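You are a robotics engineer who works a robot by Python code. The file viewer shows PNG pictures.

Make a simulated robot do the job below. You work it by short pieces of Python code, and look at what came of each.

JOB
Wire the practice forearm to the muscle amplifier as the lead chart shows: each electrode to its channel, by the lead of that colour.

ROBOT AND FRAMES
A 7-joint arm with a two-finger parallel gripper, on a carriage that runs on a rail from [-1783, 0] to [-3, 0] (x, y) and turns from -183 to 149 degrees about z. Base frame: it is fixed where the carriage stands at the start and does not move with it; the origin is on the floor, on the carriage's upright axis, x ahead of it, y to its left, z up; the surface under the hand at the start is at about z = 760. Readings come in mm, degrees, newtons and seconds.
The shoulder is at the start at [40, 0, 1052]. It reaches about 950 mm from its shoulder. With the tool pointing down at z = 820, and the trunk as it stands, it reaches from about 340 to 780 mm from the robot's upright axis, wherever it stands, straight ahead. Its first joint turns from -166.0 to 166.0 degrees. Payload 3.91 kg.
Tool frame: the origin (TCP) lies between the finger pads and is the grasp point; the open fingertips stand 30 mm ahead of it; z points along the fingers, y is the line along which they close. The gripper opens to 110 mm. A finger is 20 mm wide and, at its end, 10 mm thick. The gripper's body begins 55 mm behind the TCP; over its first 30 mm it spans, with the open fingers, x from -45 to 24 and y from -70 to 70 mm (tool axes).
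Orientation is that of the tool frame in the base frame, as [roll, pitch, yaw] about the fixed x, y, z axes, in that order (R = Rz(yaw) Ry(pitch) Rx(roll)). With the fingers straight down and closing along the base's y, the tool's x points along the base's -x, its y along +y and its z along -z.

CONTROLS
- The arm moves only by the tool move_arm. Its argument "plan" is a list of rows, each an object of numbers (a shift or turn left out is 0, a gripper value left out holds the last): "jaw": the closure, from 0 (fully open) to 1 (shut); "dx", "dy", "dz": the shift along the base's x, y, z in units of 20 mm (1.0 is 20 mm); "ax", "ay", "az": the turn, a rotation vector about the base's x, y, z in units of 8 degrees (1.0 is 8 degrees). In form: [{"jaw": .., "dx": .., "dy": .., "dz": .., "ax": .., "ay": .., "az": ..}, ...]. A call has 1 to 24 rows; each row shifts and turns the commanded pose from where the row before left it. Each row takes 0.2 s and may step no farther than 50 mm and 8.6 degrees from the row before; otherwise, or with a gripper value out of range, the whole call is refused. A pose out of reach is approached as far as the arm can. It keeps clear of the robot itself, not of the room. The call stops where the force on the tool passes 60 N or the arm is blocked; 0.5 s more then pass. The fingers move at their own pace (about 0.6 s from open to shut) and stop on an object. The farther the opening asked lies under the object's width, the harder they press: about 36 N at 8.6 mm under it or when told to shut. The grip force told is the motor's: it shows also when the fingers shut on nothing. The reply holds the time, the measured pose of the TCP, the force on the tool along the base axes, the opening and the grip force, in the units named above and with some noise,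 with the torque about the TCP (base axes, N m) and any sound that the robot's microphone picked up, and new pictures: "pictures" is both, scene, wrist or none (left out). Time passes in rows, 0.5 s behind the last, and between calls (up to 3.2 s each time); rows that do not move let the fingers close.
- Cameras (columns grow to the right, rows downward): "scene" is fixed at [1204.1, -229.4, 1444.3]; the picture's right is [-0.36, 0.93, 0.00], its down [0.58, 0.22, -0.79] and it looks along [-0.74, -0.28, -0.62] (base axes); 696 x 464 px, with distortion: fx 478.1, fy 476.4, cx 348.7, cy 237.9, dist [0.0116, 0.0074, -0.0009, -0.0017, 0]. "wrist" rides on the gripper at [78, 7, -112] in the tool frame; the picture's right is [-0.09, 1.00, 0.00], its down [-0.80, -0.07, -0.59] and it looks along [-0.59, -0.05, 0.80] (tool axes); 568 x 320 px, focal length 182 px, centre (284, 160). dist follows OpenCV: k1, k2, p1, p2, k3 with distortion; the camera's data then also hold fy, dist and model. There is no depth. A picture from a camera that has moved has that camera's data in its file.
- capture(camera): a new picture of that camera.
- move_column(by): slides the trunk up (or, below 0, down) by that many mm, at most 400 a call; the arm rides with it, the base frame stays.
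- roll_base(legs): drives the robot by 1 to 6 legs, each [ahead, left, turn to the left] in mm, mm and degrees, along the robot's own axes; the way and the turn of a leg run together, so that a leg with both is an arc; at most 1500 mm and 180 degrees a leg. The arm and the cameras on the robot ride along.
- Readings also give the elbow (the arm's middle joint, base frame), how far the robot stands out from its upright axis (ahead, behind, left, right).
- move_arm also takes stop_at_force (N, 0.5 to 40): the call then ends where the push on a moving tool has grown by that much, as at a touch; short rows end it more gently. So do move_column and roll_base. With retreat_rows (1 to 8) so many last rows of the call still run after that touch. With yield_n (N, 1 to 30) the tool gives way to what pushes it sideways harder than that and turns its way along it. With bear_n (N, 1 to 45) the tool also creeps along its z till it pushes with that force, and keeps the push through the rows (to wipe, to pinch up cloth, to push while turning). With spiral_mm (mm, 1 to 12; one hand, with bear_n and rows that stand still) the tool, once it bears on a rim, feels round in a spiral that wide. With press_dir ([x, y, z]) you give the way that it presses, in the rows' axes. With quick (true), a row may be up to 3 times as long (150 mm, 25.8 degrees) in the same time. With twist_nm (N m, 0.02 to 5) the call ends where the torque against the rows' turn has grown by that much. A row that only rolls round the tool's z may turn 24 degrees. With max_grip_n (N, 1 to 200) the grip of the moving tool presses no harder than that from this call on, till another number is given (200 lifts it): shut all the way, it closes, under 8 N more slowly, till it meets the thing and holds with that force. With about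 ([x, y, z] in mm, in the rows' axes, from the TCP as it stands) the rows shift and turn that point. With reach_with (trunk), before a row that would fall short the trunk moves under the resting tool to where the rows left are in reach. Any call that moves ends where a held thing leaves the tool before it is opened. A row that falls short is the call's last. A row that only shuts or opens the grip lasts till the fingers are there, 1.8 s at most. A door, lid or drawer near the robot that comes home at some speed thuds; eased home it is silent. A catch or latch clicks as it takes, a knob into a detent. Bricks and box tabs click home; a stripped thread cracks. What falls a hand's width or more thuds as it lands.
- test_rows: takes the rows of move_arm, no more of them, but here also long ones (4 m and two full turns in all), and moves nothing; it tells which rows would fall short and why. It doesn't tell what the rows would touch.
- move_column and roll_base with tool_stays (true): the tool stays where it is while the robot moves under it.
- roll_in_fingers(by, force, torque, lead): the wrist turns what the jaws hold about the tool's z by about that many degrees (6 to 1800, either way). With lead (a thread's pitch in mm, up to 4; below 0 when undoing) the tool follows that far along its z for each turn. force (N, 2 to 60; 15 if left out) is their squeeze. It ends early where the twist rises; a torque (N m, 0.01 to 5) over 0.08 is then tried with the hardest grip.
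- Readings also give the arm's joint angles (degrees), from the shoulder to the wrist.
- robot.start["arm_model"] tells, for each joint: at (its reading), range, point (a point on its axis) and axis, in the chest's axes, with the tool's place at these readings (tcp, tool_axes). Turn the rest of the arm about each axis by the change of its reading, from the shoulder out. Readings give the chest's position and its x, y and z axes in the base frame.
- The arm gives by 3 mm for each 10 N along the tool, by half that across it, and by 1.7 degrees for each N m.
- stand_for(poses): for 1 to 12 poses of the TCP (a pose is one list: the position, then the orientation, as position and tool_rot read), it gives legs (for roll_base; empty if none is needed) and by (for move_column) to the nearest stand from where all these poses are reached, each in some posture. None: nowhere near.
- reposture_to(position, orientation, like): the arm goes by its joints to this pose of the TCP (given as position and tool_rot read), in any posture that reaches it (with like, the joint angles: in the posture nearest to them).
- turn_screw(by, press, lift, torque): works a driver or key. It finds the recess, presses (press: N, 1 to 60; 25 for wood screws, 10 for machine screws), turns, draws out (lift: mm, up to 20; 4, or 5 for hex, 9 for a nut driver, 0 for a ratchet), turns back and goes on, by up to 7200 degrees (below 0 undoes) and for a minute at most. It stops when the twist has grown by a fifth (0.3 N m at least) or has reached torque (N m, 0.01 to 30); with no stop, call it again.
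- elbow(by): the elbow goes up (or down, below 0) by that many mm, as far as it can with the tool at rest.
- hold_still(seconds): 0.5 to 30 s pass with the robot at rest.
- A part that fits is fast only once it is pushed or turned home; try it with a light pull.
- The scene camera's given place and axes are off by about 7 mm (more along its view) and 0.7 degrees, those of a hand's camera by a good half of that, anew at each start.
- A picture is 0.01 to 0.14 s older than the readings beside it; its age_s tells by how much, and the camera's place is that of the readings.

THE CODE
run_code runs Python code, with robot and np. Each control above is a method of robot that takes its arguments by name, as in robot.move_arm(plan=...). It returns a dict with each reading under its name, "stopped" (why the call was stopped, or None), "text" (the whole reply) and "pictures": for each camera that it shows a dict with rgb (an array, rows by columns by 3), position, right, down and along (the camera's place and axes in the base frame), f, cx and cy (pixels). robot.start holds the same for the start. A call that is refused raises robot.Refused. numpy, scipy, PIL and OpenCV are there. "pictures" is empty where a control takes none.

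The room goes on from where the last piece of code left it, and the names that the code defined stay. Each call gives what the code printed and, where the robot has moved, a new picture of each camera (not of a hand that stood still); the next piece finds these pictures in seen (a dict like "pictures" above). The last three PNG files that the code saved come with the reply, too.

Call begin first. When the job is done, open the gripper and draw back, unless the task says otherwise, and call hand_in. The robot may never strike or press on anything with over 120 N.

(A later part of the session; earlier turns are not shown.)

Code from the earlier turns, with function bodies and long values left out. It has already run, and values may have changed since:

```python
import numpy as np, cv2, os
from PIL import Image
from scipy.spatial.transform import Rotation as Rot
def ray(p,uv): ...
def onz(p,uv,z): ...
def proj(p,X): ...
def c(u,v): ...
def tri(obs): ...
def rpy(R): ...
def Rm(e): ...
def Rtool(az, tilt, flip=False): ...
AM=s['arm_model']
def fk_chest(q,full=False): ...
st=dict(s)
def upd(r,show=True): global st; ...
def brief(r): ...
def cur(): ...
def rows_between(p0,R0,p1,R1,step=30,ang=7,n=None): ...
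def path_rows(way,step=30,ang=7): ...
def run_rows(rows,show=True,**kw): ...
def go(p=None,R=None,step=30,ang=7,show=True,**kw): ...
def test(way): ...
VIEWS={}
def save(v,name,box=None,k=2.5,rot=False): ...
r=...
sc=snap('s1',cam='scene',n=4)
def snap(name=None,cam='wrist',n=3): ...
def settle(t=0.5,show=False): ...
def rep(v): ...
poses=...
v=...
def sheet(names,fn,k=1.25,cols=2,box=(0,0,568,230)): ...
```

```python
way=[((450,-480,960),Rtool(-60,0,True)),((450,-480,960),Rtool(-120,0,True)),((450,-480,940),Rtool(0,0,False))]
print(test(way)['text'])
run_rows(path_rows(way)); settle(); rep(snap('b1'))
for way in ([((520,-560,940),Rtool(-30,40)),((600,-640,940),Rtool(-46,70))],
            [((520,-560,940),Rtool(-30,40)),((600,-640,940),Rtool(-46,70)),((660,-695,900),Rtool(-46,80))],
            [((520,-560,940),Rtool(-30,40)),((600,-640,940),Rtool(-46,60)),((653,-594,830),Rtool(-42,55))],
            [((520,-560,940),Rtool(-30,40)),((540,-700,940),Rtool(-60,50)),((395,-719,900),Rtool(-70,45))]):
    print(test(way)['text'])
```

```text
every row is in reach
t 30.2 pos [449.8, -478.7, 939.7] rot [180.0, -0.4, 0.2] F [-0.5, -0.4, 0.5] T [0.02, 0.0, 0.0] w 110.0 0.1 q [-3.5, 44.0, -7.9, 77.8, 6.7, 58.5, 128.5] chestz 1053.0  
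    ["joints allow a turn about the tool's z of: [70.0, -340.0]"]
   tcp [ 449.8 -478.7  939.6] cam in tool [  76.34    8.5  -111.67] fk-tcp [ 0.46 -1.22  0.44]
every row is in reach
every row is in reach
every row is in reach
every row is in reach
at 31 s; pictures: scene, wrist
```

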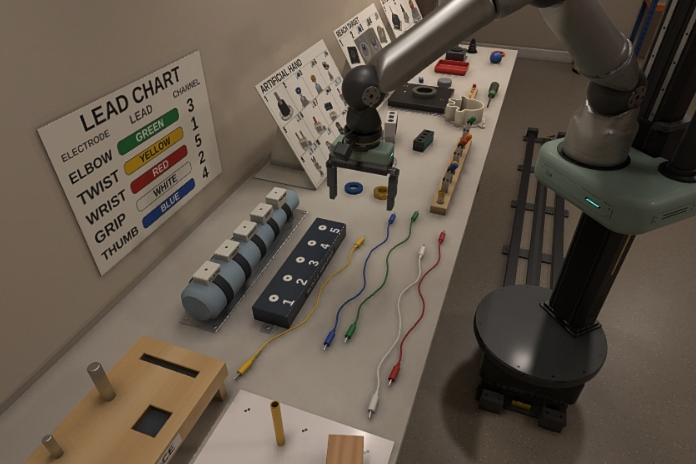

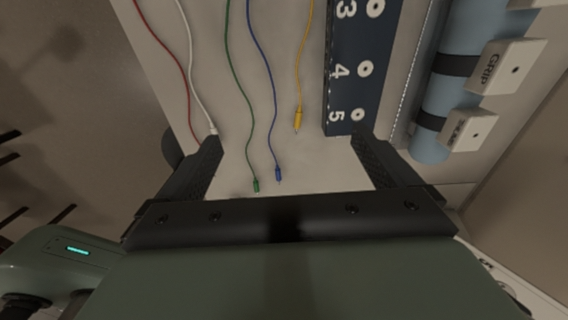

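```python
poses=[('b2',(540,-560,900),Rtool(-30,35)),('b3',(620,-620,920),Rtool(-40,55)),('b4',(645,-680,910),Rtool(-46,72)),('b5',(570,-700,915),Rtool(-55,55)),('b6',(470,-690,915),Rtool(-65,35)),('b7',(420,-580,860),Rtool(-30,30))]
for n,p,R in poses:
    t=test([(p,R)])['text']
    if 'every row' not in t: print(n,t); continue
    if n=='b7': go((440,-600,920),R)
    go(p,R); settle(); v=snap(n); rep(v); snap('s'+n,cam='scene',n=2)
sheet([n for n,_,_ in poses],'sheet.png')
sheet(['sb3','sb4'],'sheet2.png',k=2,box=(140,60,500,360))
```

```text
t 32.5 pos [539.4, -561.1, 900.7] rot [-179.9, -34.5, -30.2] F [-0.5, 0.1, 0.0] T [-0.04, -0.01, 0.02] w 110.0 0.1 q [4.1, 51.2, 1.0, 76.6, 28.1, 21.8, 137.4] chestz 1053.0  
    ["joints allow a turn about the tool's z of: [60.0, -360.0]"]
   tcp [ 539.2 -560.9  900.5] cam in tool [  77.27    7.01 -113.63] fk-tcp [0.08 0.38 0.5 ]
t 34.2 pos [619.0, -618.9, 921.7] rot [-179.9, -55.2, -40.2] F [0.2, 0.0, 0.3] T [0.02, -0.01, 0.04] w 110.0 0.0 q [5.0, 60.5, 8.7, 63.7, 34.5, 1.5, 135.8] chestz 1053.0  
    ["joints allow a turn about the tool's z of: [70.0, -360.0]"]
   tcp [ 618.9 -618.8  921.2] cam in tool [  78.36    7.94 -112.43] fk-tcp [ 0.8  -1.01  1.29]
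t 35.7 pos [645.3, -683.1, 908.4] rot [179.6, -71.9, -45.7] F [-0.3, -0.5, -0.2] T [0.01, 0.03, -0.02] w 110.0 0.1 q [10.9, 75.9, 25.5, 46.8, 17.3, -13.8, 138.4] chestz 1053.5  
    ["joints allow a turn about the tool's z of: [150.0, -360.0]"]
   tcp [ 645.7 -682.8  907.9] cam in tool [  78.32    6.97 -113.9 ] fk-tcp [1.01 0.9  1.08]
t 37.2 pos [570.5, -697.7, 916.1] rot [-179.6, -54.9, -55.3] F [0.8, 0.2, 0.0] T [0.04, -0.05, 0.02] w 110.0 0.0 q [-5.6, 67.4, -23.3, 53.5, 54.6, 9.7, 146.7] chestz 1053.4  
    ["joints allow a turn about the tool's z of: [30.0, -360.0]"]
   tcp [ 570.8 -697.   915.9] cam in tool [  79.      7.9  -112.16] fk-tcp [ 1.45 -0.2   0.57]
t 38.8 pos [470.6, -691.5, 916.5] rot [-179.5, -35.4, -65.1] F [0.7, 0.1, 0.6] T [0.0, 0.0, 0.01] w 110.0 0.1 q [-9.2, 64.6, -40.6, 59.5, 48.9, 33.4, 165.0] chestz 1053.4  
    ["joints allow a turn about the tool's z of: [10.0, -360.0]"]
   tcp [ 470.9 -691.7  916.4] cam in tool [  77.61    7.66 -112.59] fk-tcp [0.72 0.11 0.74]
t 41.0 pos [440.0, -598.7, 918.4] rot [179.8, -29.7, -29.6] F [0.0, 0.3, 0.3] T [-0.01, 0.0, 0.0] w 110.0 0.0 q [1.3, 48.1, -17.9, 80.7, 50.0, 34.5, 115.9] chestz 1053.4  
    ["joints allow a turn about the tool's z of: [60.0, -360.0]"]
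t 42.0 pos [418.5, -579.9, 860.9] rot [179.9, -29.8, -30.2] F [-0.2, 0.3, 0.7] T [-0.02, 0.01, 0.03] w 110.0 0.0 q [5.6, 49.3, -11.4, 88.0, 55.8, 26.0, 106.1] chestz 1053.4  
    ["joints allow a turn about the tool's z of: [70.0, -360.0]"]
   tcp [ 418.7 -580.   861.1] cam in tool [  76.35    8.72 -113.69] fk-tcp [ 0.15 -1.21  0.99]
at 43 s; pictures: scene, wrist, sheet.png, sheet2.png
```

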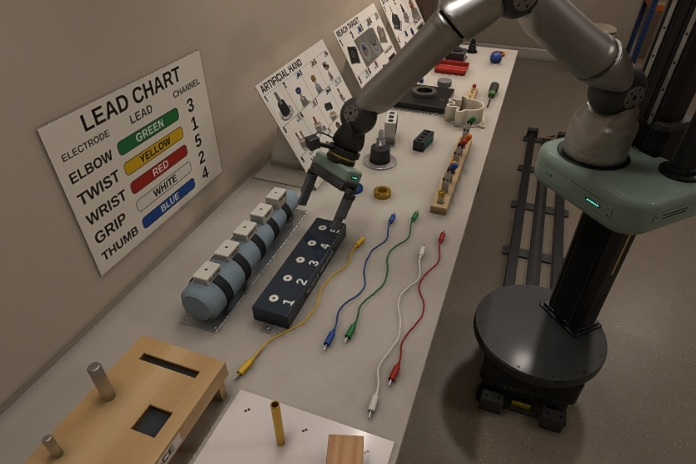

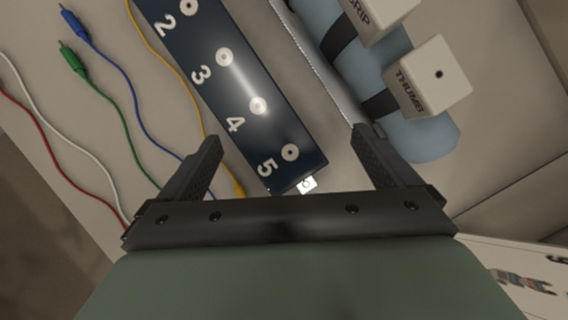

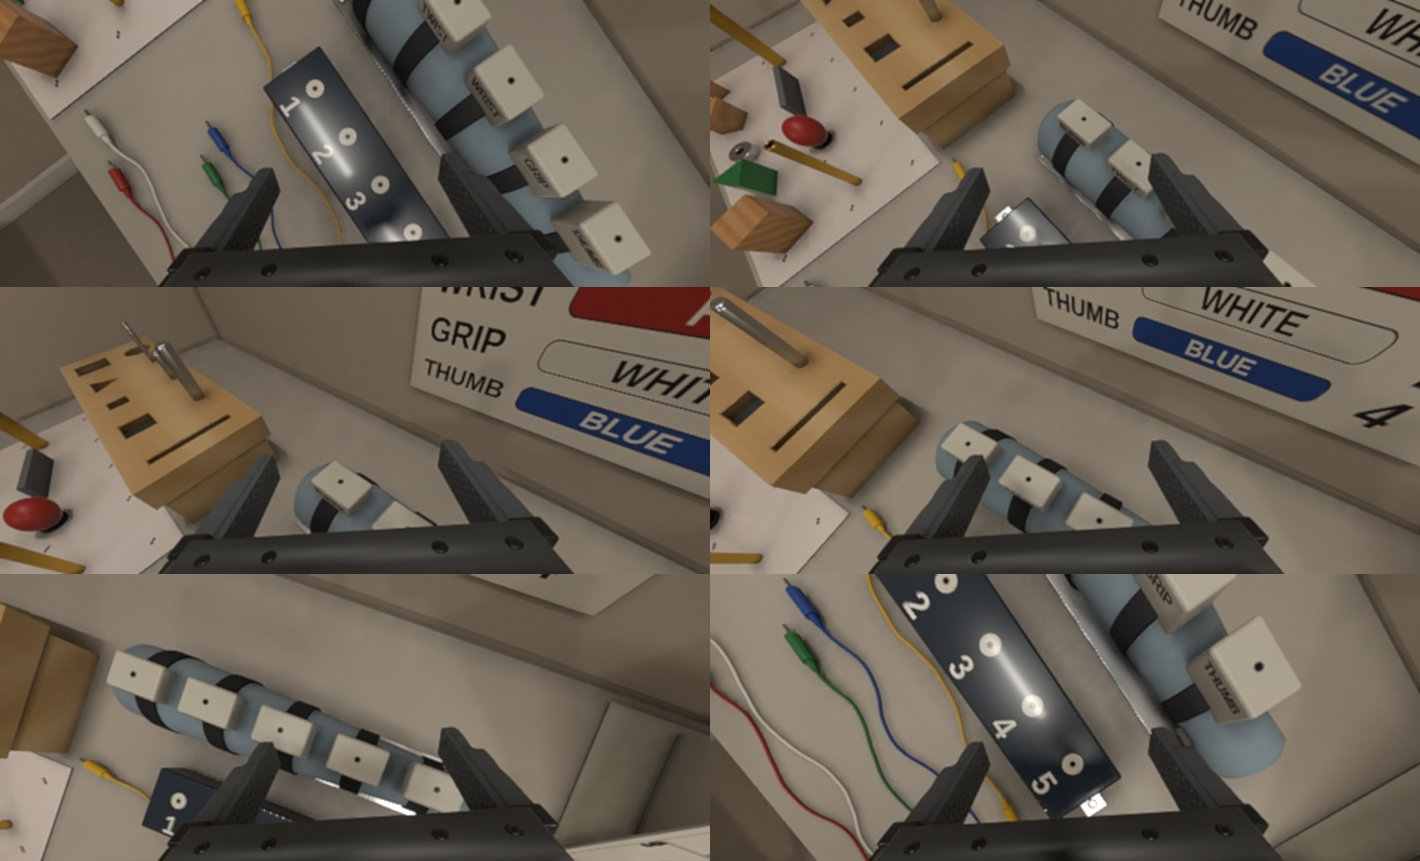

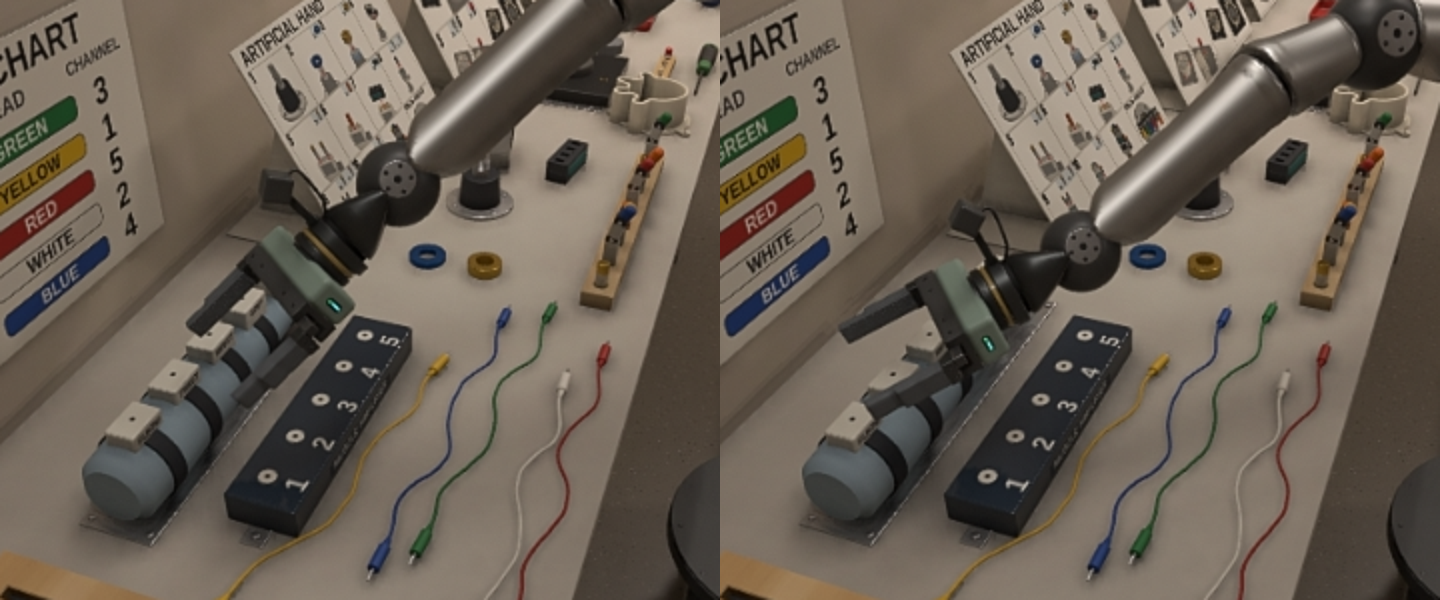

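```python
from scipy import ndimage as ndi
from scipy.optimize import least_squares
H={'c1':(655,-588,795),'c2':(595,-589,795),'c3':(535,-590,795),'c4':(475,-590,795),'c5':(416,-590,795),
   'e1':(680,-709,850),'e2':(610,-710,850),'e3':(540,-711,850),'e4':(470,-712,850),'e5':(400,-713,850)}
H={k:np.array(v,float) for k,v in H.items()}
def blob(v,uv,rad=8,sig=1.0):
    g=v['f32'].mean(2)
    h,w=g.shape; u0,v0=int(round(uv[0])),int(round(uv[1]))
    if not(4<=u0<w-4 and 4<=v0<h-4): return None
    if 'th' not in v:
        k=cv2.getStructuringElement(cv2.MORPH_ELLIPSE,(9,9) if w<600 else (5,5))
        v['cl']=cv2.morphologyEx(g,cv2.MORPH_CLOSE,k); v['th']=v['cl']-g
        a=ndi.gaussian_filter(g,sig,order=(2,0));b=ndi.gaussian_filter(g,sig,order=(0,2));c_=ndi.gaussian_filter(g,sig,order=(1,1))
        v['ev']=(a+b)/2-np.sqrt(((a-b)/2)**2+c_**2)
    y0,y1,x0,x1=max(3,v0-rad),min(h-3,v0+rad+1),max(3,u0-rad),min(w-3,u0+rad+1)
    sc=(v['ev']*(v['cl']>85))[y0:y1,x0:x1]
    iy,ix=np.unravel_index(np.argmax(sc),sc.shape); s_=sc[iy,ix]; iy+=y0; ix+=x0
    P=g[iy-3:iy+4,ix-3:ix+4]; T=v['th'][iy-3:iy+4,ix-3:ix+4]
    m=np.clip(T-0.35*T[2:5,2:5].max(),0,None); lab,_=ndi.label(m>0); m=m*(lab==lab[3,3])
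    if m.sum()<=0 or lab[3,3]==0: return None
    cy,cx=ndi.center_of_mass(m)
    return np.array([ix-3+cx,iy-3+cy]),s_
wn=['a1','a2','a3','a4','a5','a6','b1','b2','b3','b4','b5','b6','b7']
def detect(Hs,camf,rad):
    obs=[]
    for n in wn:
        v=VIEWS[n]
        for k,X in Hs.items():
            cm=camf(v)
            if (X-cm['position'])@cm['along']<30: continue
            uv=proj(cm,X); b=blob(v,uv,rad)
            if b is not None and b[1]>2.5 and b[0][1]<195: obs.append((n,k,b[0],b[1],b[0]-uv))
    return obs
obs=detect(H,lambda v:v,8)
for o in obs: print(o[0],o[1],o[2],round(o[3],1),o[4])
```

```text
a1 c2 [448.34   1.94] 9.7 [ 8.23 -5.61]
a1 c3 [381.06   9.13] 12.2 [ 5.2  -6.71]
a1 c4 [315.64  16.43] 17.0 [ 1.2  -6.26]
a1 c5 [252.4   23.38] 19.5 [-3.61 -5.82]
a1 e2 [412.28 117.79] 7.9 [ 5.71 -8.24]
a1 e4 [313.46 137.42] 12.6 [4.43 2.79]
a1 e5 [263.57 141.36] 12.9 [0.95 2.64]
a2 c1 [487.53  25.52] 10.6 [ 8.88 -5.09]
a2 c2 [427.45  31.73] 13.8 [ 6.84 -5.97]
a2 c3 [369.29  37.76] 16.3 [ 4.46 -6.77]
a2 c4 [312.98  43.55] 24.2 [ 1.82 -6.54]
a2 c5 [258.46  49.19] 26.2 [-1.57 -6.2 ]
a2 e4 [317.47 161.17] 22.1 [ 6.09 -0.41]
a2 e5 [262.42 165.03] 22.7 [ 1.76 -0.65]
a3 c1 [393.53  80.8 ] 17.1 [ 5.83 -1.46]
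a3 c2 [350.13  68.74] 20.8 [ 5.14 -2.93]
a3 c3 [300.16  54.94] 23.4 [ 3.57 -4.72]
a3 c4 [242.18  38.92] 21.2 [ 0.81 -6.03]
a3 c5 [174.03  20.13] 13.4 [-4.2  -7.98]
a3 e2 [327.77 169.56] 12.9 [7.82 3.88]
a3 e3 [281.96 164.18] 15.5 [5.81 3.58]
a3 e4 [229.66 157.63] 14.9 [2.79 2.76]
a3 e5 [169.67 150.47] 11.7 [-1.35  2.08]
a4 c1 [322.06 112.77] 19.9 [4.17 0.57]
a4 c2 [289.84  92.98] 24.2 [ 4.24 -0.48]
a4 c3 [244.36  64.92] 22.6 [ 3.42 -2.63]
a4 c4 [175.81  22.8 ] 14.7 [ 0.43 -5.54]
a4 e1 [284.84 181.  ] 5.7 [5.89 5.7 ]
a4 e2 [250.51 173.97] 6.6 [5.73 6.32]
a4 e4 [135.46 135.69] 9.0 [ 0.19 -7.45]
a4 e5 [ 43.52 113.22] 5.0 [ 4.27 -8.41]
a5 c1 [362.84 187.68] 9.8 [3.55 0.84]
a5 c2 [338.96 170.03] 22.2 [3.69 0.41]
a5 c3 [310.82 148.85] 24.3 [ 3.74 -0.55]
a5 c4 [276.99 123.4 ] 30.8 [ 3.02 -1.39]
a5 c5 [235.56  92.27] 28.8 [ 1.08 -3.15]
a5 e4 [220.86 194.74] 4.9 [ 6.8  -9.18]
a5 e5 [162.16 184.1 ] 10.6 [1.36 3.96]
a6 c2 [302.42 175.42] 16.7 [3.3  2.46]
a6 c3 [301.26 145.  ] 21.3 [4.5  2.14]
a6 c4 [299.88 105.4 ] 11.3 [5.42 1.53]
a6 c5 [297.66  51.93] 22.6 [ 6.22 -0.53]
a6 e4 [192.57 136.29] 10.2 [7.14 9.51]
a6 e5 [159.74  61.3 ] 15.6 [8.42 7.54]
b1 c3 [375.24   5.8 ] 17.0 [-3.58 -0.04]
b1 c4 [364.92  68.37] 26.9 [-3.3   1.09]
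b1 c5 [357.36 114.08] 27.6 [-3.18  2.24]
b1 e4 [515.04  69.21] 9.5 [ 4.62 -2.48]
b1 e5 [475.2  134.98] 16.2 [0.64 1.72]
b2 c1 [251.51  70.49] 23.3 [-4.19  1.83]
b2 c2 [277.75 108.98] 22.0 [-4.1   3.07]
b2 c3 [303.75 147.53] 24.5 [-4.23  4.39]
b2 c4 [329.89 185.89] 22.8 [-3.55  5.15]
b2 e3 [408.48  64.13] 21.6 [-4.49 -1.65]
b2 e4 [451.34 127.64] 20.9 [-2.55  3.08]
b2 e5 [494.07 190.91] 21.7 [-0.7   7.68]
b3 c1 [253.48 186.57] 3.7 [-3.56  3.38]
b3 e1 [298.65  94.87] 26.1 [-7.46 -2.38]
b3 e2 [342.5  130.79] 26.1 [-6.17 -0.06]
b4 e1 [289.39 151.  ] 3.2 [ 7.72 -4.16]
b5 e1 [220.84 116.31] 4.6 [ 2.75 -7.79]
b5 e2 [264.04 141.  ] 4.4 [-0.77 -8.93]
b5 e3 [311.   186.86] 23.2 [-7.91  7.03]
b6 c1 [142.25 181.51] 28.1 [-4.44  5.21]
b6 e2 [174.54  88.26] 6.5 [-3.96 -8.26]
b6 e3 [230.5  109.52] 5.2 [-4.71 -7.52]
b7 c3 [223.22  56.35] 8.7 [-6.74  4.59]
b7 c4 [257.22 105.49] 5.6 [-5.51  5.88]
b7 c5 [289.62 151.89] 27.7 [-3.94  7.28]
b7 e5 [438.51  74.53] 15.5 [-4.44  3.74]
at 43 s; pictures: none, as the robot has not moved
```

```python
keys=list(H)
def camR(v): return np.stack([v['right'],v['down'],v['along']],1)
def mkcam(v,dt,dr,base='cam',df=0,dp=np.zeros(6),dc=(0,0)):
    # dt: offset in tool frame, dr: rotvec (deg) in camera frame
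    Rc=camR(v); u,_,vt=np.linalg.svd(Rc); Rc=u@vt
    pos=v['position']+v['R']@dt if base=='cam' else v['tcp']+v['R']@(np.array([78,7,-112.])+dt)
    Rc=Rot.from_rotvec(dp[3:],degrees=True).as_matrix()@Rc@Rot.from_rotvec(dr,degrees=True).as_matrix()
    return dict(position=pos+dp[:3],right=Rc[:,0],down=Rc[:,1],along=Rc[:,2],f=v['f']+df,cx=v['cx']+dc[0],cy=v['cy']+dc[1])
def pj(cm,X):
    d=np.asarray(X)-cm['position']; z=d@cm['along']
    return np.stack([cm['cx']+cm['f']*(d@cm['right'])/z,cm['cy']+cm['f']*(d@cm['down'])/z],-1)
def BA(obs,base='cam',perview=None,usef=False):
    names=sorted(set(o[0] for o in obs))
    x0=np.concatenate([np.zeros(7),np.concatenate([H[k] for k in keys]),np.zeros(6*len(names) if perview else 0)])
    def res(x):
        cams={n:mkcam(VIEWS[n],x[:3],x[3:6],base,x[6] if usef else 0,x[37+6*i:43+6*i] if perview else np.zeros(6),(-.5,-.5)) for i,n in enumerate(names)}
        r=[(pj(cams[o[0]],x[7+3*keys.index(o[1]):10+3*keys.index(o[1])])-o[2])/0.25 for o in obs]
        r=np.concatenate(r); pri=[x[:3]/5,x[3:6]/0.6,[x[6]/2]]
        if perview: pri.append((x[37:].reshape(-1,6)/np.array([perview[0]]*3+[perview[1]]*3)).ravel())
        return np.concatenate([r]+pri)
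    sol=least_squares(res,x0,loss='soft_l1',f_scale=2)
    r=res(sol.x)[:2*len(obs)].reshape(-1,2)*.25
    return sol.x,r,names
good=[o for o in obs if o[3]>10]
x,r,_=BA(good); print(x[:7]); H={k:x[7+3*i:10+3*i] for i,k in enumerate(keys)}; print(H, np.median(np.linalg.norm(r,axis=1)))
obs=detect(H,lambda v:mkcam(v,x[:3],x[3:6],dc=(-.5,-.5)),4)
good=[o for o in obs if o[3]>7 and np.linalg.norm(o[4])<3.5]
print(len(obs),len(good))
for base in('cam','tcp'):
  for usef in (False,True):
    x,r,_=BA(good,base,usef=usef); print(base,usef,x[:7],'rms',np.sqrt((r**2).mean()),np.median(np.linalg.norm(r,axis=1))); 
    if not usef: print(x[7:37].reshape(-1,3))
```

```text
[ 1.04 -1.27  5.24 -0.07  0.14 -0.01 -0.  ]
{'c1': array([ 656.17, -583.01,  796.14]), 'c2': array([ 596.23, -583.24,  795.76]), 'c3': array([ 535.63, -583.41,  795.83]), 'c4': array([ 475.46, -583.45,  795.69]), 'c5': array([ 415.13, -583.52,  795.69]), 'e1': array([ 679.8 , -694.42,  870.79]), 'e2': array([ 616.63, -701.68,  857.74]), 'e3': array([ 546.06, -701.2 ,  857.71]), 'e4': array([ 475.55, -701.18,  857.79]), 'e5': array([ 404.84, -701.42,  857.55])} 0.25544174202998665
72 66
cam False [ 1.04 -1.13  5.36 -0.05  0.09  0.05 -0.  ] rms 0.36340957157104986 0.3855304830365346
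[[ 656.53 -583.23  795.69]
 [ 596.47 -583.41  795.04]
 [ 535.61 -583.32  795.74]
 [ 475.49 -583.45  795.34]
 [ 415.11 -583.46  795.39]
 [ 685.81 -700.59  859.09]
 [ 616.23 -701.18  858.21]
 [ 546.05 -701.17  857.67]
 [ 475.56 -701.08  857.63]
 [ 404.76 -701.25  857.46]]
cam True [ 1.38 -1.1   4.97 -0.06  0.09  0.04  0.49] rms 0.3616804195571608 0.3775117208666441
tcp False [ 0.24 -1.66  4.16  0.23  0.11  0.18  0.  ] rms 0.47424788898507675 0.5326942912633106
[[ 658.3  -583.82  795.28]
 [ 597.67 -583.52  795.99]
 [ 537.66 -583.    795.32]
 [ 477.31 -583.09  795.12]
 [ 416.83 -582.66  795.5 ]
 [ 690.53 -703.74  852.14]
 [ 616.84 -700.38  858.5 ]
 [ 546.65 -700.24  858.93]
 [ 476.69 -700.56  858.13]
 [ 406.18 -700.51  857.57]]
tcp True [ 0.8  -1.58  3.34  0.23  0.1   0.17  0.93] rms 0.4730154251948553 0.5058097060995479
at 43 s; pictures: none, as the robot has not moved
```

```python
x,r,names=BA(good,'cam',perview=(0.7,0.15)); print(x[:7],'rms',np.sqrt((r**2).mean())); print(x[7:37].reshape(-1,3)); print(dict(zip(names,np.round(x[37:].reshape(-1,6),2).tolist())))
HE=x[:6].copy(); H={k:x[7+3*i:10+3*i].copy() for i,k in enumerate(keys)}
def wc(v): return mkcam(v,HE[:3],HE[3:6],dc=(-.5,-.5))
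go((480,-480,980),Rtool(-30,30))
go((640,-330,1000),Rtool(-80,30),jaw=None) if False else go((620,-360,1000),Rtool(-80,20))
settle(); v=snap('g1',cam='scene',n=4); uv=proj(v,st['position']); print(uv)
save(v,'g1.png',box=(int(uv[0])-110,int(uv[1])-170,int(uv[0])+130,int(uv[1])+50),k=5)
```

```text
[ 0.52 -1.44  5.16  0.07  0.16  0.03  0.  ] rms 0.06830486327079237
[[ 656.29 -583.35  795.57]
 [ 595.99 -583.42  795.59]
 [ 535.53 -583.24  795.95]
 [ 475.36 -583.29  795.93]
 [ 415.14 -583.43  795.65]
 [ 686.07 -700.69  858.4 ]
 [ 616.01 -700.91  858.09]
 [ 545.73 -700.89  857.99]
 [ 475.32 -700.86  857.96]
 [ 404.89 -700.95  857.88]]
{'a1': [0.62, -0.2, -0.61, 0.05, -0.05, 0.09], 'a2': [-0.48, -0.25, 0.1, -0.02, 0.04, 0.01], 'a3': [-0.23, -0.06, 0.09, -0.02, 0.05, 0.01], 'a4': [0.05, -0.13, -0.07, -0.01, 0.04, -0.05], 'a5': [0.26, 0.2, -0.02, 0.03, -0.04, -0.01], 'a6': [-0.1, 0.08, -0.01, 0.02, 0.0, 0.01], 'b1': [-0.02, 0.58, 0.51, -0.0, 0.0, -0.08], 'b2': [-0.23, -0.05, 0.03, 0.0, 0.01, -0.03], 'b3': [-0.19, 0.24, -0.22, 0.05, 0.04, -0.0], 'b4': [0.15, -0.1, 0.14, -0.02, -0.03, 0.0], 'b5': [-0.13, 0.21, -0.05, 0.03, 0.02, 0.01], 'b6': [-0.21, -0.19, 0.27, -0.01, -0.02, 0.0], 'b7': [0.57, -0.29, -0.16, -0.04, -0.01, 0.04]}
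t 44.2 pos [481.1, -478.6, 980.1] rot [-179.8, -30.1, -29.9] F [-0.2, 0.1, 0.4] T [0.01, 0.03, 0.0] w 110.0 0.0 q [-14.0, 34.2, -22.1, 96.2, 46.2, 29.4, 126.4] chestz 1053.4  
    ["joints allow a turn about the tool's z of: [60.0, -360.0]"]
t 46.1 pos [580.6, -396.4, 995.0] rot [-179.0, -23.1, -65.5] F [-0.7, 0.1, -0.5] T [0.01, 0.01, 0.05] w 110.0 0.0 q [-56.4, 78.2, -95.5, 81.8, 82.8, 74.2, 172.7] chestz 1050.5  
    ['out of reach, approached as far as the arm can: row 6 (row 6: joint 7 at its end (1 is at the shoulder); short by 9.0 mm and 2.0 degrees)', "joints allow a turn about the tool's z of: [0.0, -360.0]"]
[390.09 211.9 ]
at 47 s; pictures: scene, wrist, g1.png
```

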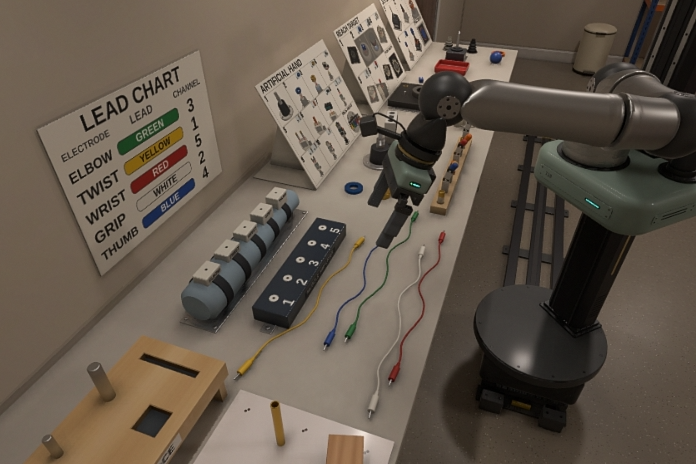

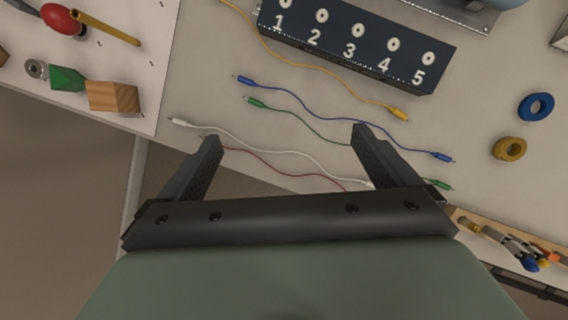

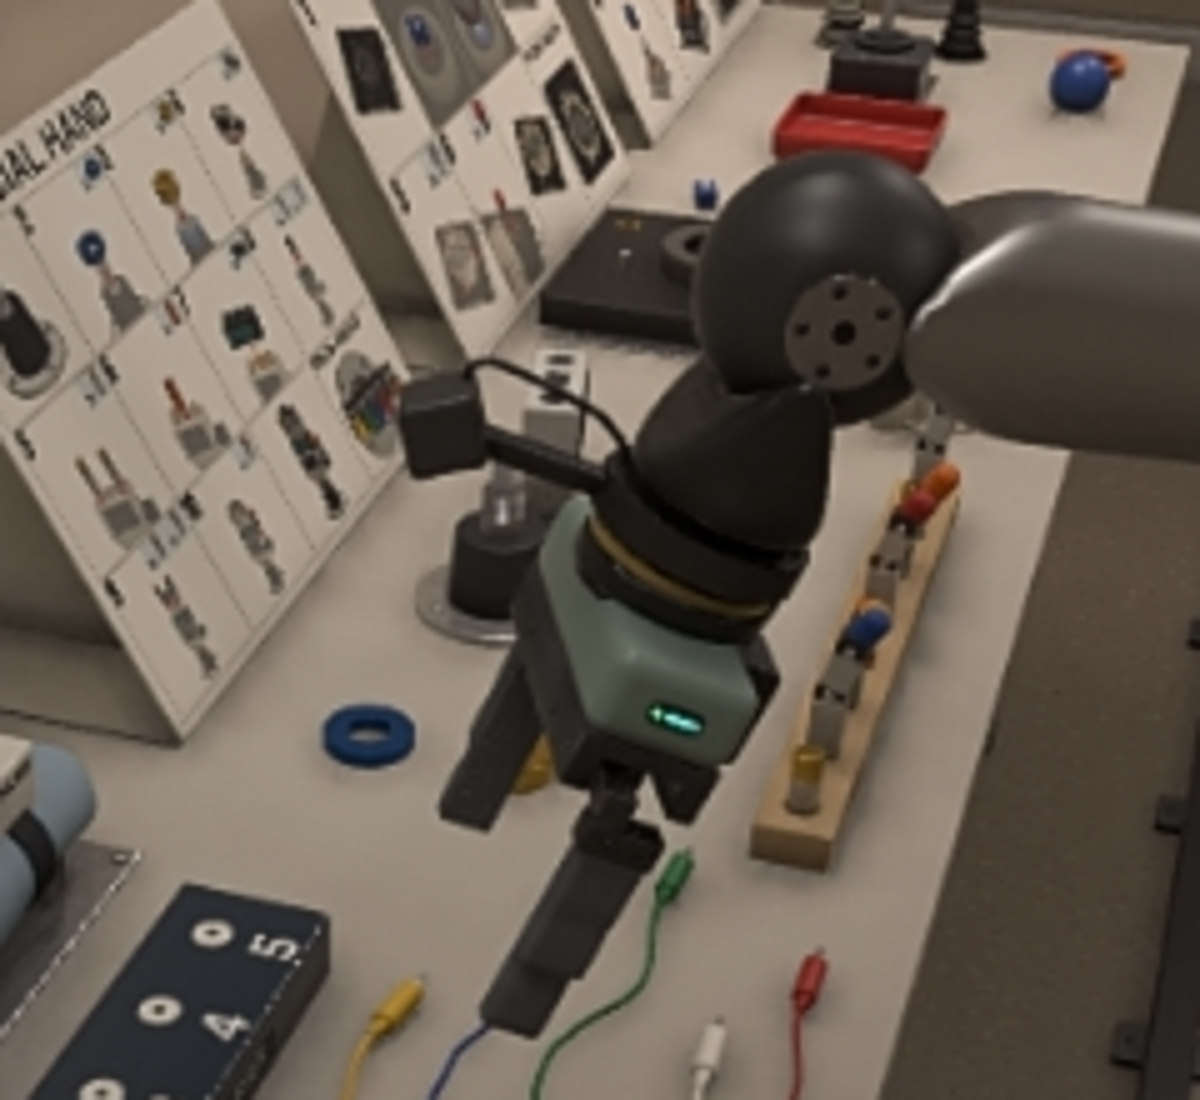

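```python
wv=[v for n,v in VIEWS.items() if v['rgb'].shape[1]==568]
def orth(M):
    u,_,vt=np.linalg.svd(M); return u@vt
RCT=Rot.from_matrix(np.array([v['R'].T@orth(camR(v)) for v in wv])).mean().as_matrix()
MCT=np.mean([v['R'].T@(v['position']-v['tcp']) for v in wv],0); print(RCT,MCT,np.std([v['R'].T@(v['position']-v['tcp']) for v in wv],0))
def toolpose(v):
    R=orth(camR(v))@RCT.T; return v['position']-R@MCT,R
def cur():
    p=robot.capture(camera='wrist')['pictures']['wrist']; return toolpose(p)
QR=np.array(AM['range'])
def ik(p,R,q0,chest=None,ch=None,wq=None):
    chest=np.array(st['chest position']) if chest is None else chest; ch=np.array(st['chest axes']).T if ch is None else ch
    pc=ch.T@(np.array(p)-chest); Rc=ch.T@R; q0=np.array(q0,float)
    w=np.array([.002,.002,.02,.002,.002,.002,.002]) if wq is None else wq
    def f(q):
        t,Rt=fk_chest(q); return np.concatenate([t-pc,Rot.from_matrix(Rt@Rc.T).as_rotvec(degrees=True)*3,w*(q-q0)])
    s_=least_squares(f,np.clip(q0,QR[:,0]+.1,QR[:,1]-.1),bounds=(QR[:,0],QR[:,1]))
    return s_.x,np.linalg.norm(s_.fun[:6])
go((500,-400,1000),Rtool(0,0))
print(st['elbow'])
upd(robot.elbow(by=200)); print(st['elbow'])
for nm,p,R in [('pick green R',(262,-415,790),Rtool(180,15,True)),('pick yel R',(402,-505,790),Rtool(180,25,True)),('pick red R',(318,-332,790),Rtool(180,25,True)),('e1',(668,-683,885),Rtool(-45,75)),('e2',(600,-683,888),Rtool(-45,70)),('e3',(531,-685,888),Rtool(-45,70)),('e4',(460,-685,888),Rtool(-45,70)),('e5',(390,-685,888),Rtool(-45,70)),('c1',(640,-568,827),Rtool(-40,65)),('c3',(520,-568,827),Rtool(-40,65)),('c5',(400,-568,827),Rtool(-40,65)),('c5',(400,-568,827),Rtool(-55,65))]:
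    print(nm,*ik(p,R,[0,50,0,70,30,30,120]))
```

```text
Traceback (most recent call last):
  File "code13", line 5, in <module>
    RCT=Rot.from_matrix(np.array([v['R'].T@orth(camR(v)) for v in wv])).mean().as_matrix()
                                  ~^^^^^
KeyError: 'R'
at 47 s; pictures: none, as the robot has not moved
```

```python
wv=[v for n,v in VIEWS.items() if v['rgb'].shape[1]==568 and 'R' in v]
RCT=Rot.from_matrix(np.array([v['R'].T@orth(camR(v)) for v in wv])).mean().as_matrix()
MCT=np.mean([v['R'].T@(v['position']-v['tcp']) for v in wv],0); print(RCT,MCT,np.std([v['R'].T@(v['position']-v['tcp']) for v in wv],0))
def toolpose(v):
    R=orth(camR(v))@RCT.T; return v['position']-R@MCT,R
def cur():
    p=robot.capture(camera='wrist')['pictures']['wrist']; return toolpose(p)
QR=np.array(AM['range'])
def ik(p,R,q0,chest=None,ch=None,wq=None):
    chest=np.array(st['chest position']) if chest is None else chest; ch=np.array(st['chest axes']).T if ch is None else ch
    pc=ch.T@(np.array(p)-chest); Rc=ch.T@R; q0=np.array(q0,float)
    w=np.array([.002,.002,.02,.002,.002,.002,.002]) if wq is None else wq
    def f(q):
        t,Rt=fk_chest(q); return np.concatenate([t-pc,Rot.from_matrix(Rt@Rc.T).as_rotvec(degrees=True)*3,w*(q-q0)])
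    s_=least_squares(f,np.clip(q0,QR[:,0]+.1,QR[:,1]-.1),bounds=(QR[:,0],QR[:,1]))
    return s_.x,np.linalg.norm(s_.fun[:6])
go((500,-400,1000),Rtool(0,0))
print(st['elbow'])
upd(robot.elbow(by=200)); print(st['elbow'])
for nm,p,R in [('pick green R',(262,-415,790),Rtool(180,15,True)),('pick yel R',(402,-505,790),Rtool(180,25,True)),('pick red R',(318,-332,790),Rtool(180,25,True)),('e1',(668,-683,885),Rtool(-45,75)),('e2',(600,-683,888),Rtool(-45,70)),('e3',(531,-685,888),Rtool(-45,70)),('e4',(460,-685,888),Rtool(-45,70)),('e5',(390,-685,888),Rtool(-45,70)),('c1',(640,-568,827),Rtool(-40,65)),('c3',(520,-568,827),Rtool(-40,65)),('c5',(400,-568,827),Rtool(-40,65)),('c5',(400,-568,827),Rtool(-55,65))]:
    print(nm,*ik(p,R,[0,50,0,70,30,30,120]))
```

```text
[[-0.09 -0.8  -0.59]
 [ 1.   -0.07 -0.05]
 [-0.   -0.59  0.8 ]] [  78.09    6.62 -112.92] [1.12 1.5  0.77]
t 49.1 pos [499.3, -400.4, 998.5] rot [-179.8, 0.1, 0.2] F [-0.2, -0.6, 0.2] T [-0.02, -0.03, -0.01] w 110.0 0.1 q [-46.9, 70.3, -88.1, 78.9, 70.4, 92.1, 102.2] chestz 1053.4  
    ["joints allow a turn about the tool's z of: [70.0, -350.0]"]
[384.9, -59.4, 1178.6]
t 51.2 pos [498.3, -400.3, 999.9] rot [-180.0, 0.0, 0.0] F [0.6, 0.1, -0.3] T [-0.03, -0.03, 0.02] w 110.0 0.0 q [-20.6, 38.9, -21.0, 79.1, 14.5, 64.5, 132.0] chestz 1053.2  
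    ['out of reach, approached as far as the arm can: row 1']
[262.9, -154.0, 1326.4]
pick green R [  7.06  44.55  -0.87 110.19 -19.61  35.95 143.68] 0.00018726647789544474
pick yel R [  0.01  65.48  -0.64  64.18 -18.33  69.26 143.45] 0.00012941037754936376
pick red R [ -7.4   46.32  -0.76 109.35 -20.75  46.18 158.49] 0.0001767567613653981
e1 [  2.56  81.53   7.68  36.48   0.15 -12.81 172.  ] 0.004193083679427787
e2 [ 10.64  70.45  13.33  58.1   -6.35 -17.19 172.  ] 0.00482204079754589
e3 [ 19.95  65.19  18.82  71.91 -13.38 -23.65 172.  ] 0.005816532080661766
e4 [ 29.81  61.69  23.49  82.64 -20.23 -28.11 172.  ] 0.006761083672732718
e5 [ 40.17  59.79  28.03  90.49 -27.5  -30.53 172.  ] 0.007995960084752098
c1 [  0.71  68.13   7.8   71.34   0.02 -24.09 172.  ] 0.002293063409741995
c3 [ 15.12  60.4   14.49  93.1  -11.23 -35.76 172.  ] 0.003459036490070157
c5 [ 30.71  56.34  18.42 107.56 -23.4  -42.85 172.  ] 0.004311118632987492
c5 [ 17.13  54.21   8.67 109.38   0.8  -48.17 172.  ] 0.0018620341822202958
at 51 s; pictures: scene, wrist
```

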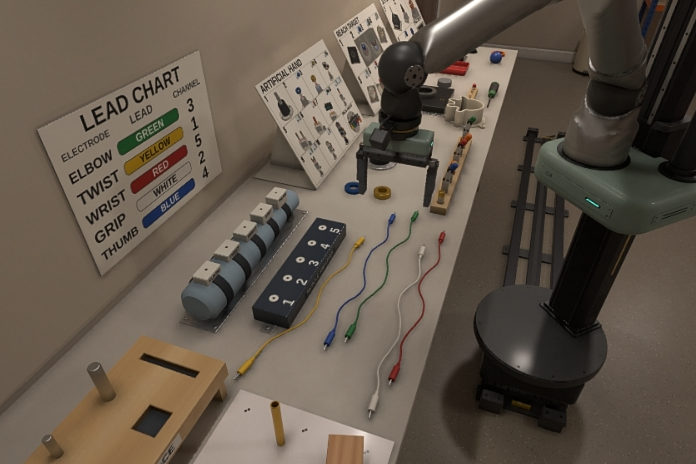

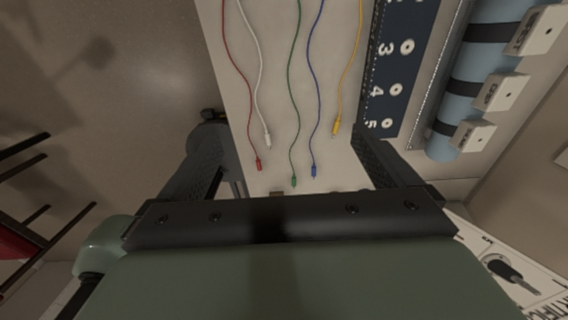

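```python
def jaw(w,show=False,**kw): return upd(robot.move_arm(plan=[dict(jaw=float(np.clip(1-w/110,0,1)))],**kw),show)
def ortho(v,cx,cy,z,half=40,k=10,cam=None,grid=True,hy=None):
    # top view: image right = +x, image up = +y
    cm=cam or wc(v); hy=hy or half
    xs=cx+(np.arange(2*half*k)+.5)/k-half; ys=cy+hy-(np.arange(2*hy*k)+.5)/k
    X,Y=np.meshgrid(xs,ys); P=np.stack([X,Y,np.full_like(X,z)],-1)
    uv=(proj(cm,P.reshape(-1,3)).reshape(X.shape+(2,)) if 'dist' in cm else pj(cm,P)).astype(np.float32)
    im=cv2.remap(v['f32'],uv[...,0],uv[...,1],cv2.INTER_CUBIC); im=np.clip(im*1.25,0,255).astype(np.uint8).copy()
    if grid:
        g=10 if half<=70 else 50
        for gx in np.arange(np.ceil((cx-half)/g)*g,cx+half,g):
            u=int((gx-cx+half)*k); cv2.putText(im,str(int(gx)),(u-14,12),0,.4,(0,0,0),1)
            for gy in np.arange(np.ceil((cy-hy)/g)*g,cy+hy,g):
                w=int((cy+hy-gy)*k); cv2.drawMarker(im,(u,w),(255,0,255),cv2.MARKER_CROSS,5,1); cv2.putText(im,str(int(gy)),(0,w+4),0,.4,(0,0,0),1)
    return im
jaw(40)
go((300,-415,860),Rtool(0,10)); settle(); v1=snap('p1',n=4)
go((275,-414,815),Rtool(180,15,True)); settle(); v2=snap('p2',n=4)
Image.fromarray(np.hstack([ortho(v1,260,-413,765,half=35),ortho(v2,260,-413,765,half=35)])).save('o.png')
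save(v2,'w.png',box=(184,40,384,220),k=5)
```

```text
t 54.3 pos [300.5, -413.4, 860.8] rot [179.8, -9.7, 0.3] F [-0.7, 0.2, 0.3] T [-0.02, -0.01, -0.03] w 39.5 0.0 q [3.7, 32.9, -10.8, 116.8, 30.2, 28.8, 95.3] chestz 1053.2  
    ["joints allow a turn about the tool's z of: [100.0, -350.0]"]
t 56.1 pos [277.3, -415.9, 814.5] rot [-179.7, 14.8, -0.2] F [-0.2, 0.1, 0.3] T [-0.01, -0.01, -0.03] w 39.5 0.1 q [-14.9, 45.8, -27.3, 108.7, 12.2, 39.2, 117.9] chestz 1052.9  
    ["joints allow a turn about the tool's z of: [90.0, -350.0]"]
at 57 s; pictures: scene, wrist, o.png, w.png
```

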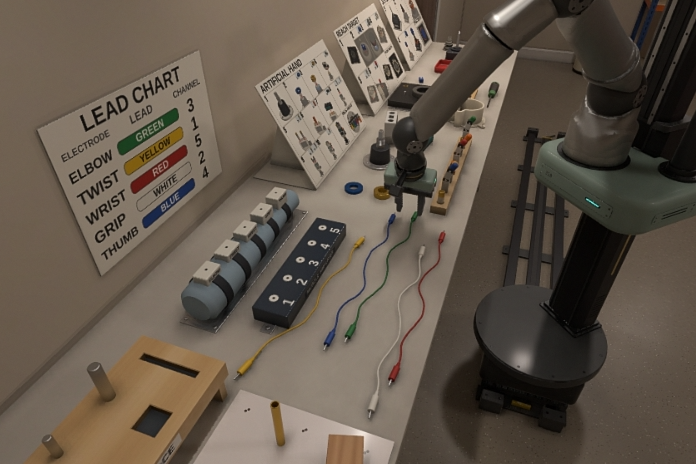

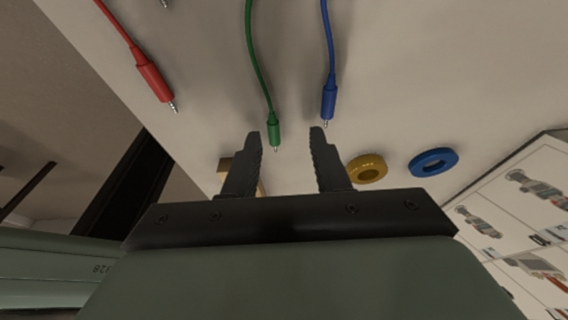

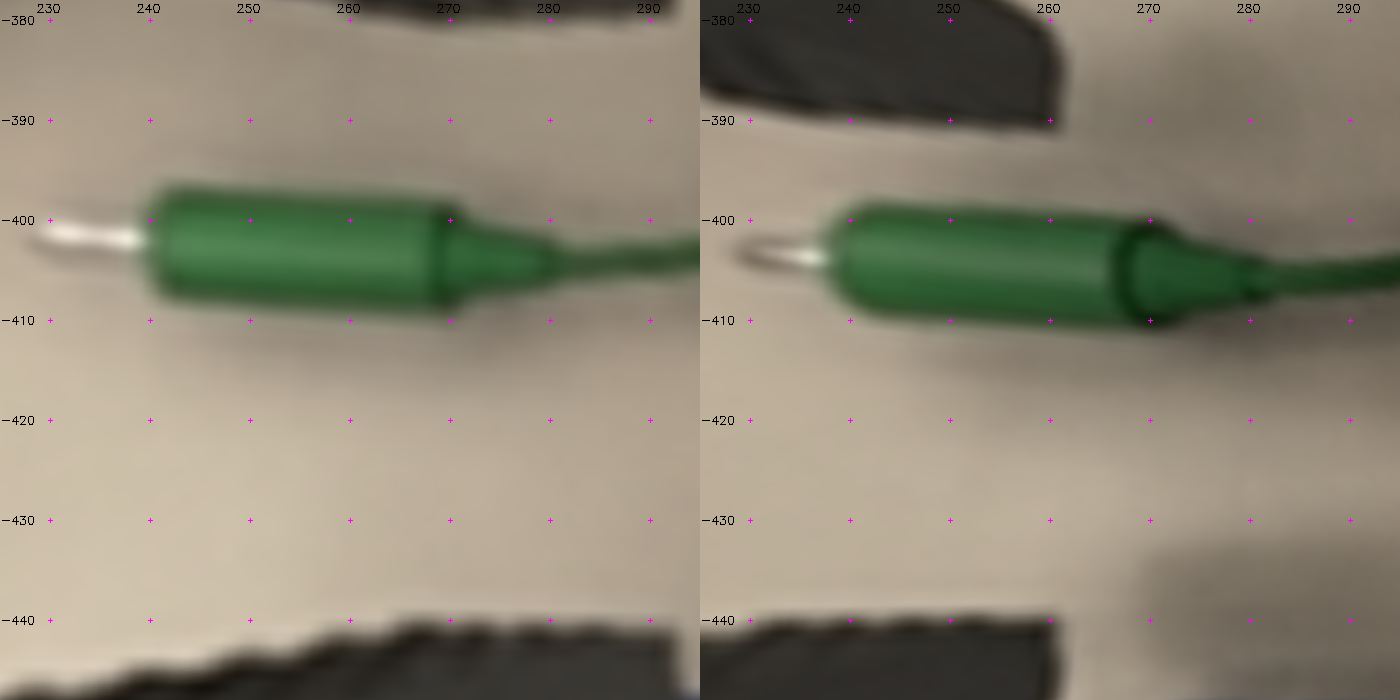

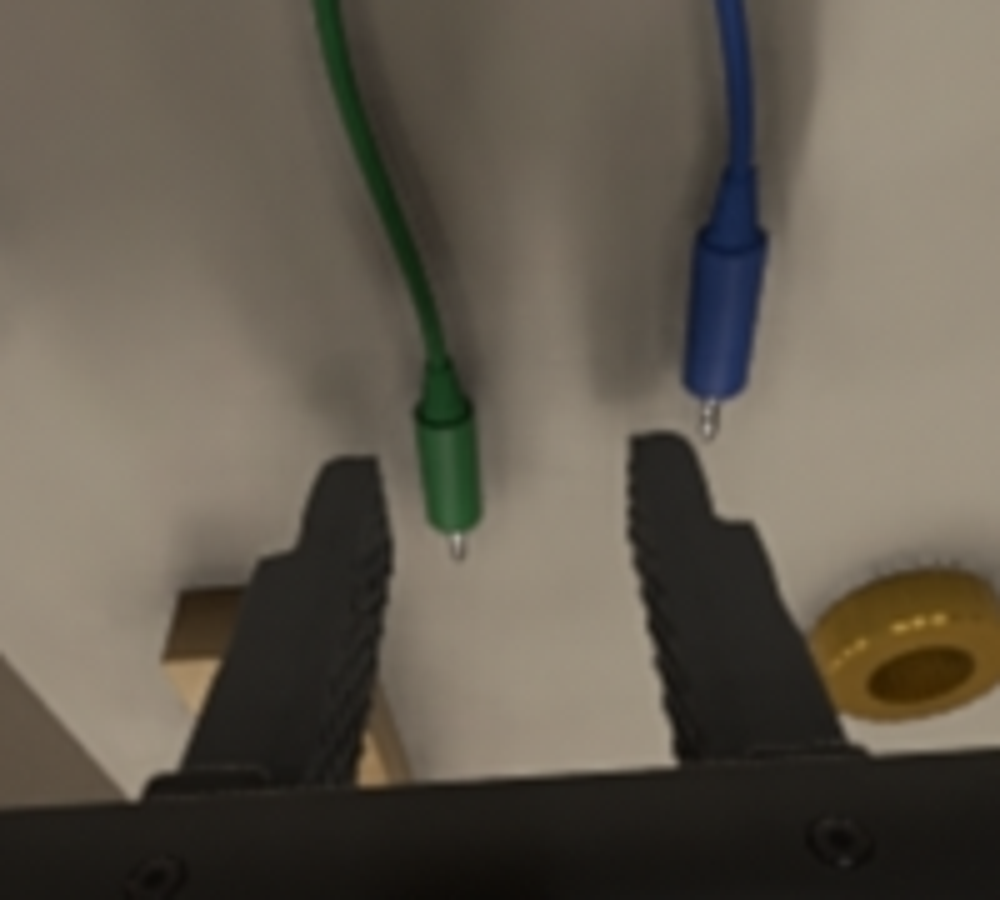

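```python
for v in (v1,v2):
    p,R=toolpose(v); print(p,rpy(R),v['tcp'],rpy(v['R']),v['position'])
    t,Rt=fk_chest(v['q']); print('  fk',v['ch']@t+v['chest'],rpy(v['ch']@Rt))
def camtool():
    Rc=RCT@Rot.from_rotvec(HE[3:6],degrees=True).as_matrix()
    return dict(position=MCT+HE[:3],right=Rc[:,0],down=Rc[:,1],along=Rc[:,2],f=182.5,cx=283.5,cy=159.5)
def zoom(v,box,k=8,pts=(),lines=(),gain=1.3):
    x0,y0,x1,y1=box
    im=cv2.resize(v['f32'][y0:y1,x0:x1],None,fx=k,fy=k,interpolation=cv2.INTER_CUBIC); im=np.clip(im*gain,0,255).astype(np.uint8).copy()
    T=lambda uv:(int(round((uv[0]-x0+.5)*k-.5)),int(round((uv[1]-y0+.5)*k-.5)))
    for uv in pts: cv2.drawMarker(im,T(uv),(255,0,255),cv2.MARKER_CROSS,9,1)
    for L in lines:
        for a,b in zip(L[:-1],L[1:]): cv2.line(im,T(a),T(b),(0,255,255),1,cv2.LINE_AA)
    return im
def fingerlines(w):
    ct=camtool()
    return [pj(ct,np.array([[10,sg*w/2,-10],[10,sg*w/2,30],[-10,sg*w/2,30],[-10,sg*w/2,-10]],float)) for sg in(1,-1)]
a=zoom(v2,(224,105,364,205),k=8,lines=fingerlines(39.5),gain=2)
b=zoom(VIEWS['b4'],(174,105,404,205),k=5,lines=fingerlines(110),gain=2)
Image.fromarray(a).save('a.png');Image.fromarray(b).save('b.png')
Image.fromarray(np.hstack([ortho(v1,290,-456,765,half=35),ortho(v2,290,-456,765,half=35)])).save('o.png')
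```

```text
[ 299.44 -412.64  860.52] [179.89  -9.61   0.25] [ 299.44 -412.64  860.52] [179.89  -9.61   0.25] [ 357.6 -418.8  984.9]
  fk [ 300.43 -414.31  861.12] [179.81  -9.67   0.16]
[ 274.72 -416.52  813.34] [-179.88   14.72   -0.24] [ 274.72 -416.52  813.34] [-179.88   14.72   -0.24] [ 378.9 -423.8  902.7]
  fk [ 276.49 -416.25  814.9 ] [-179.8    14.73   -0.22]
at 57 s; pictures: a.png, b.png, o.png
```

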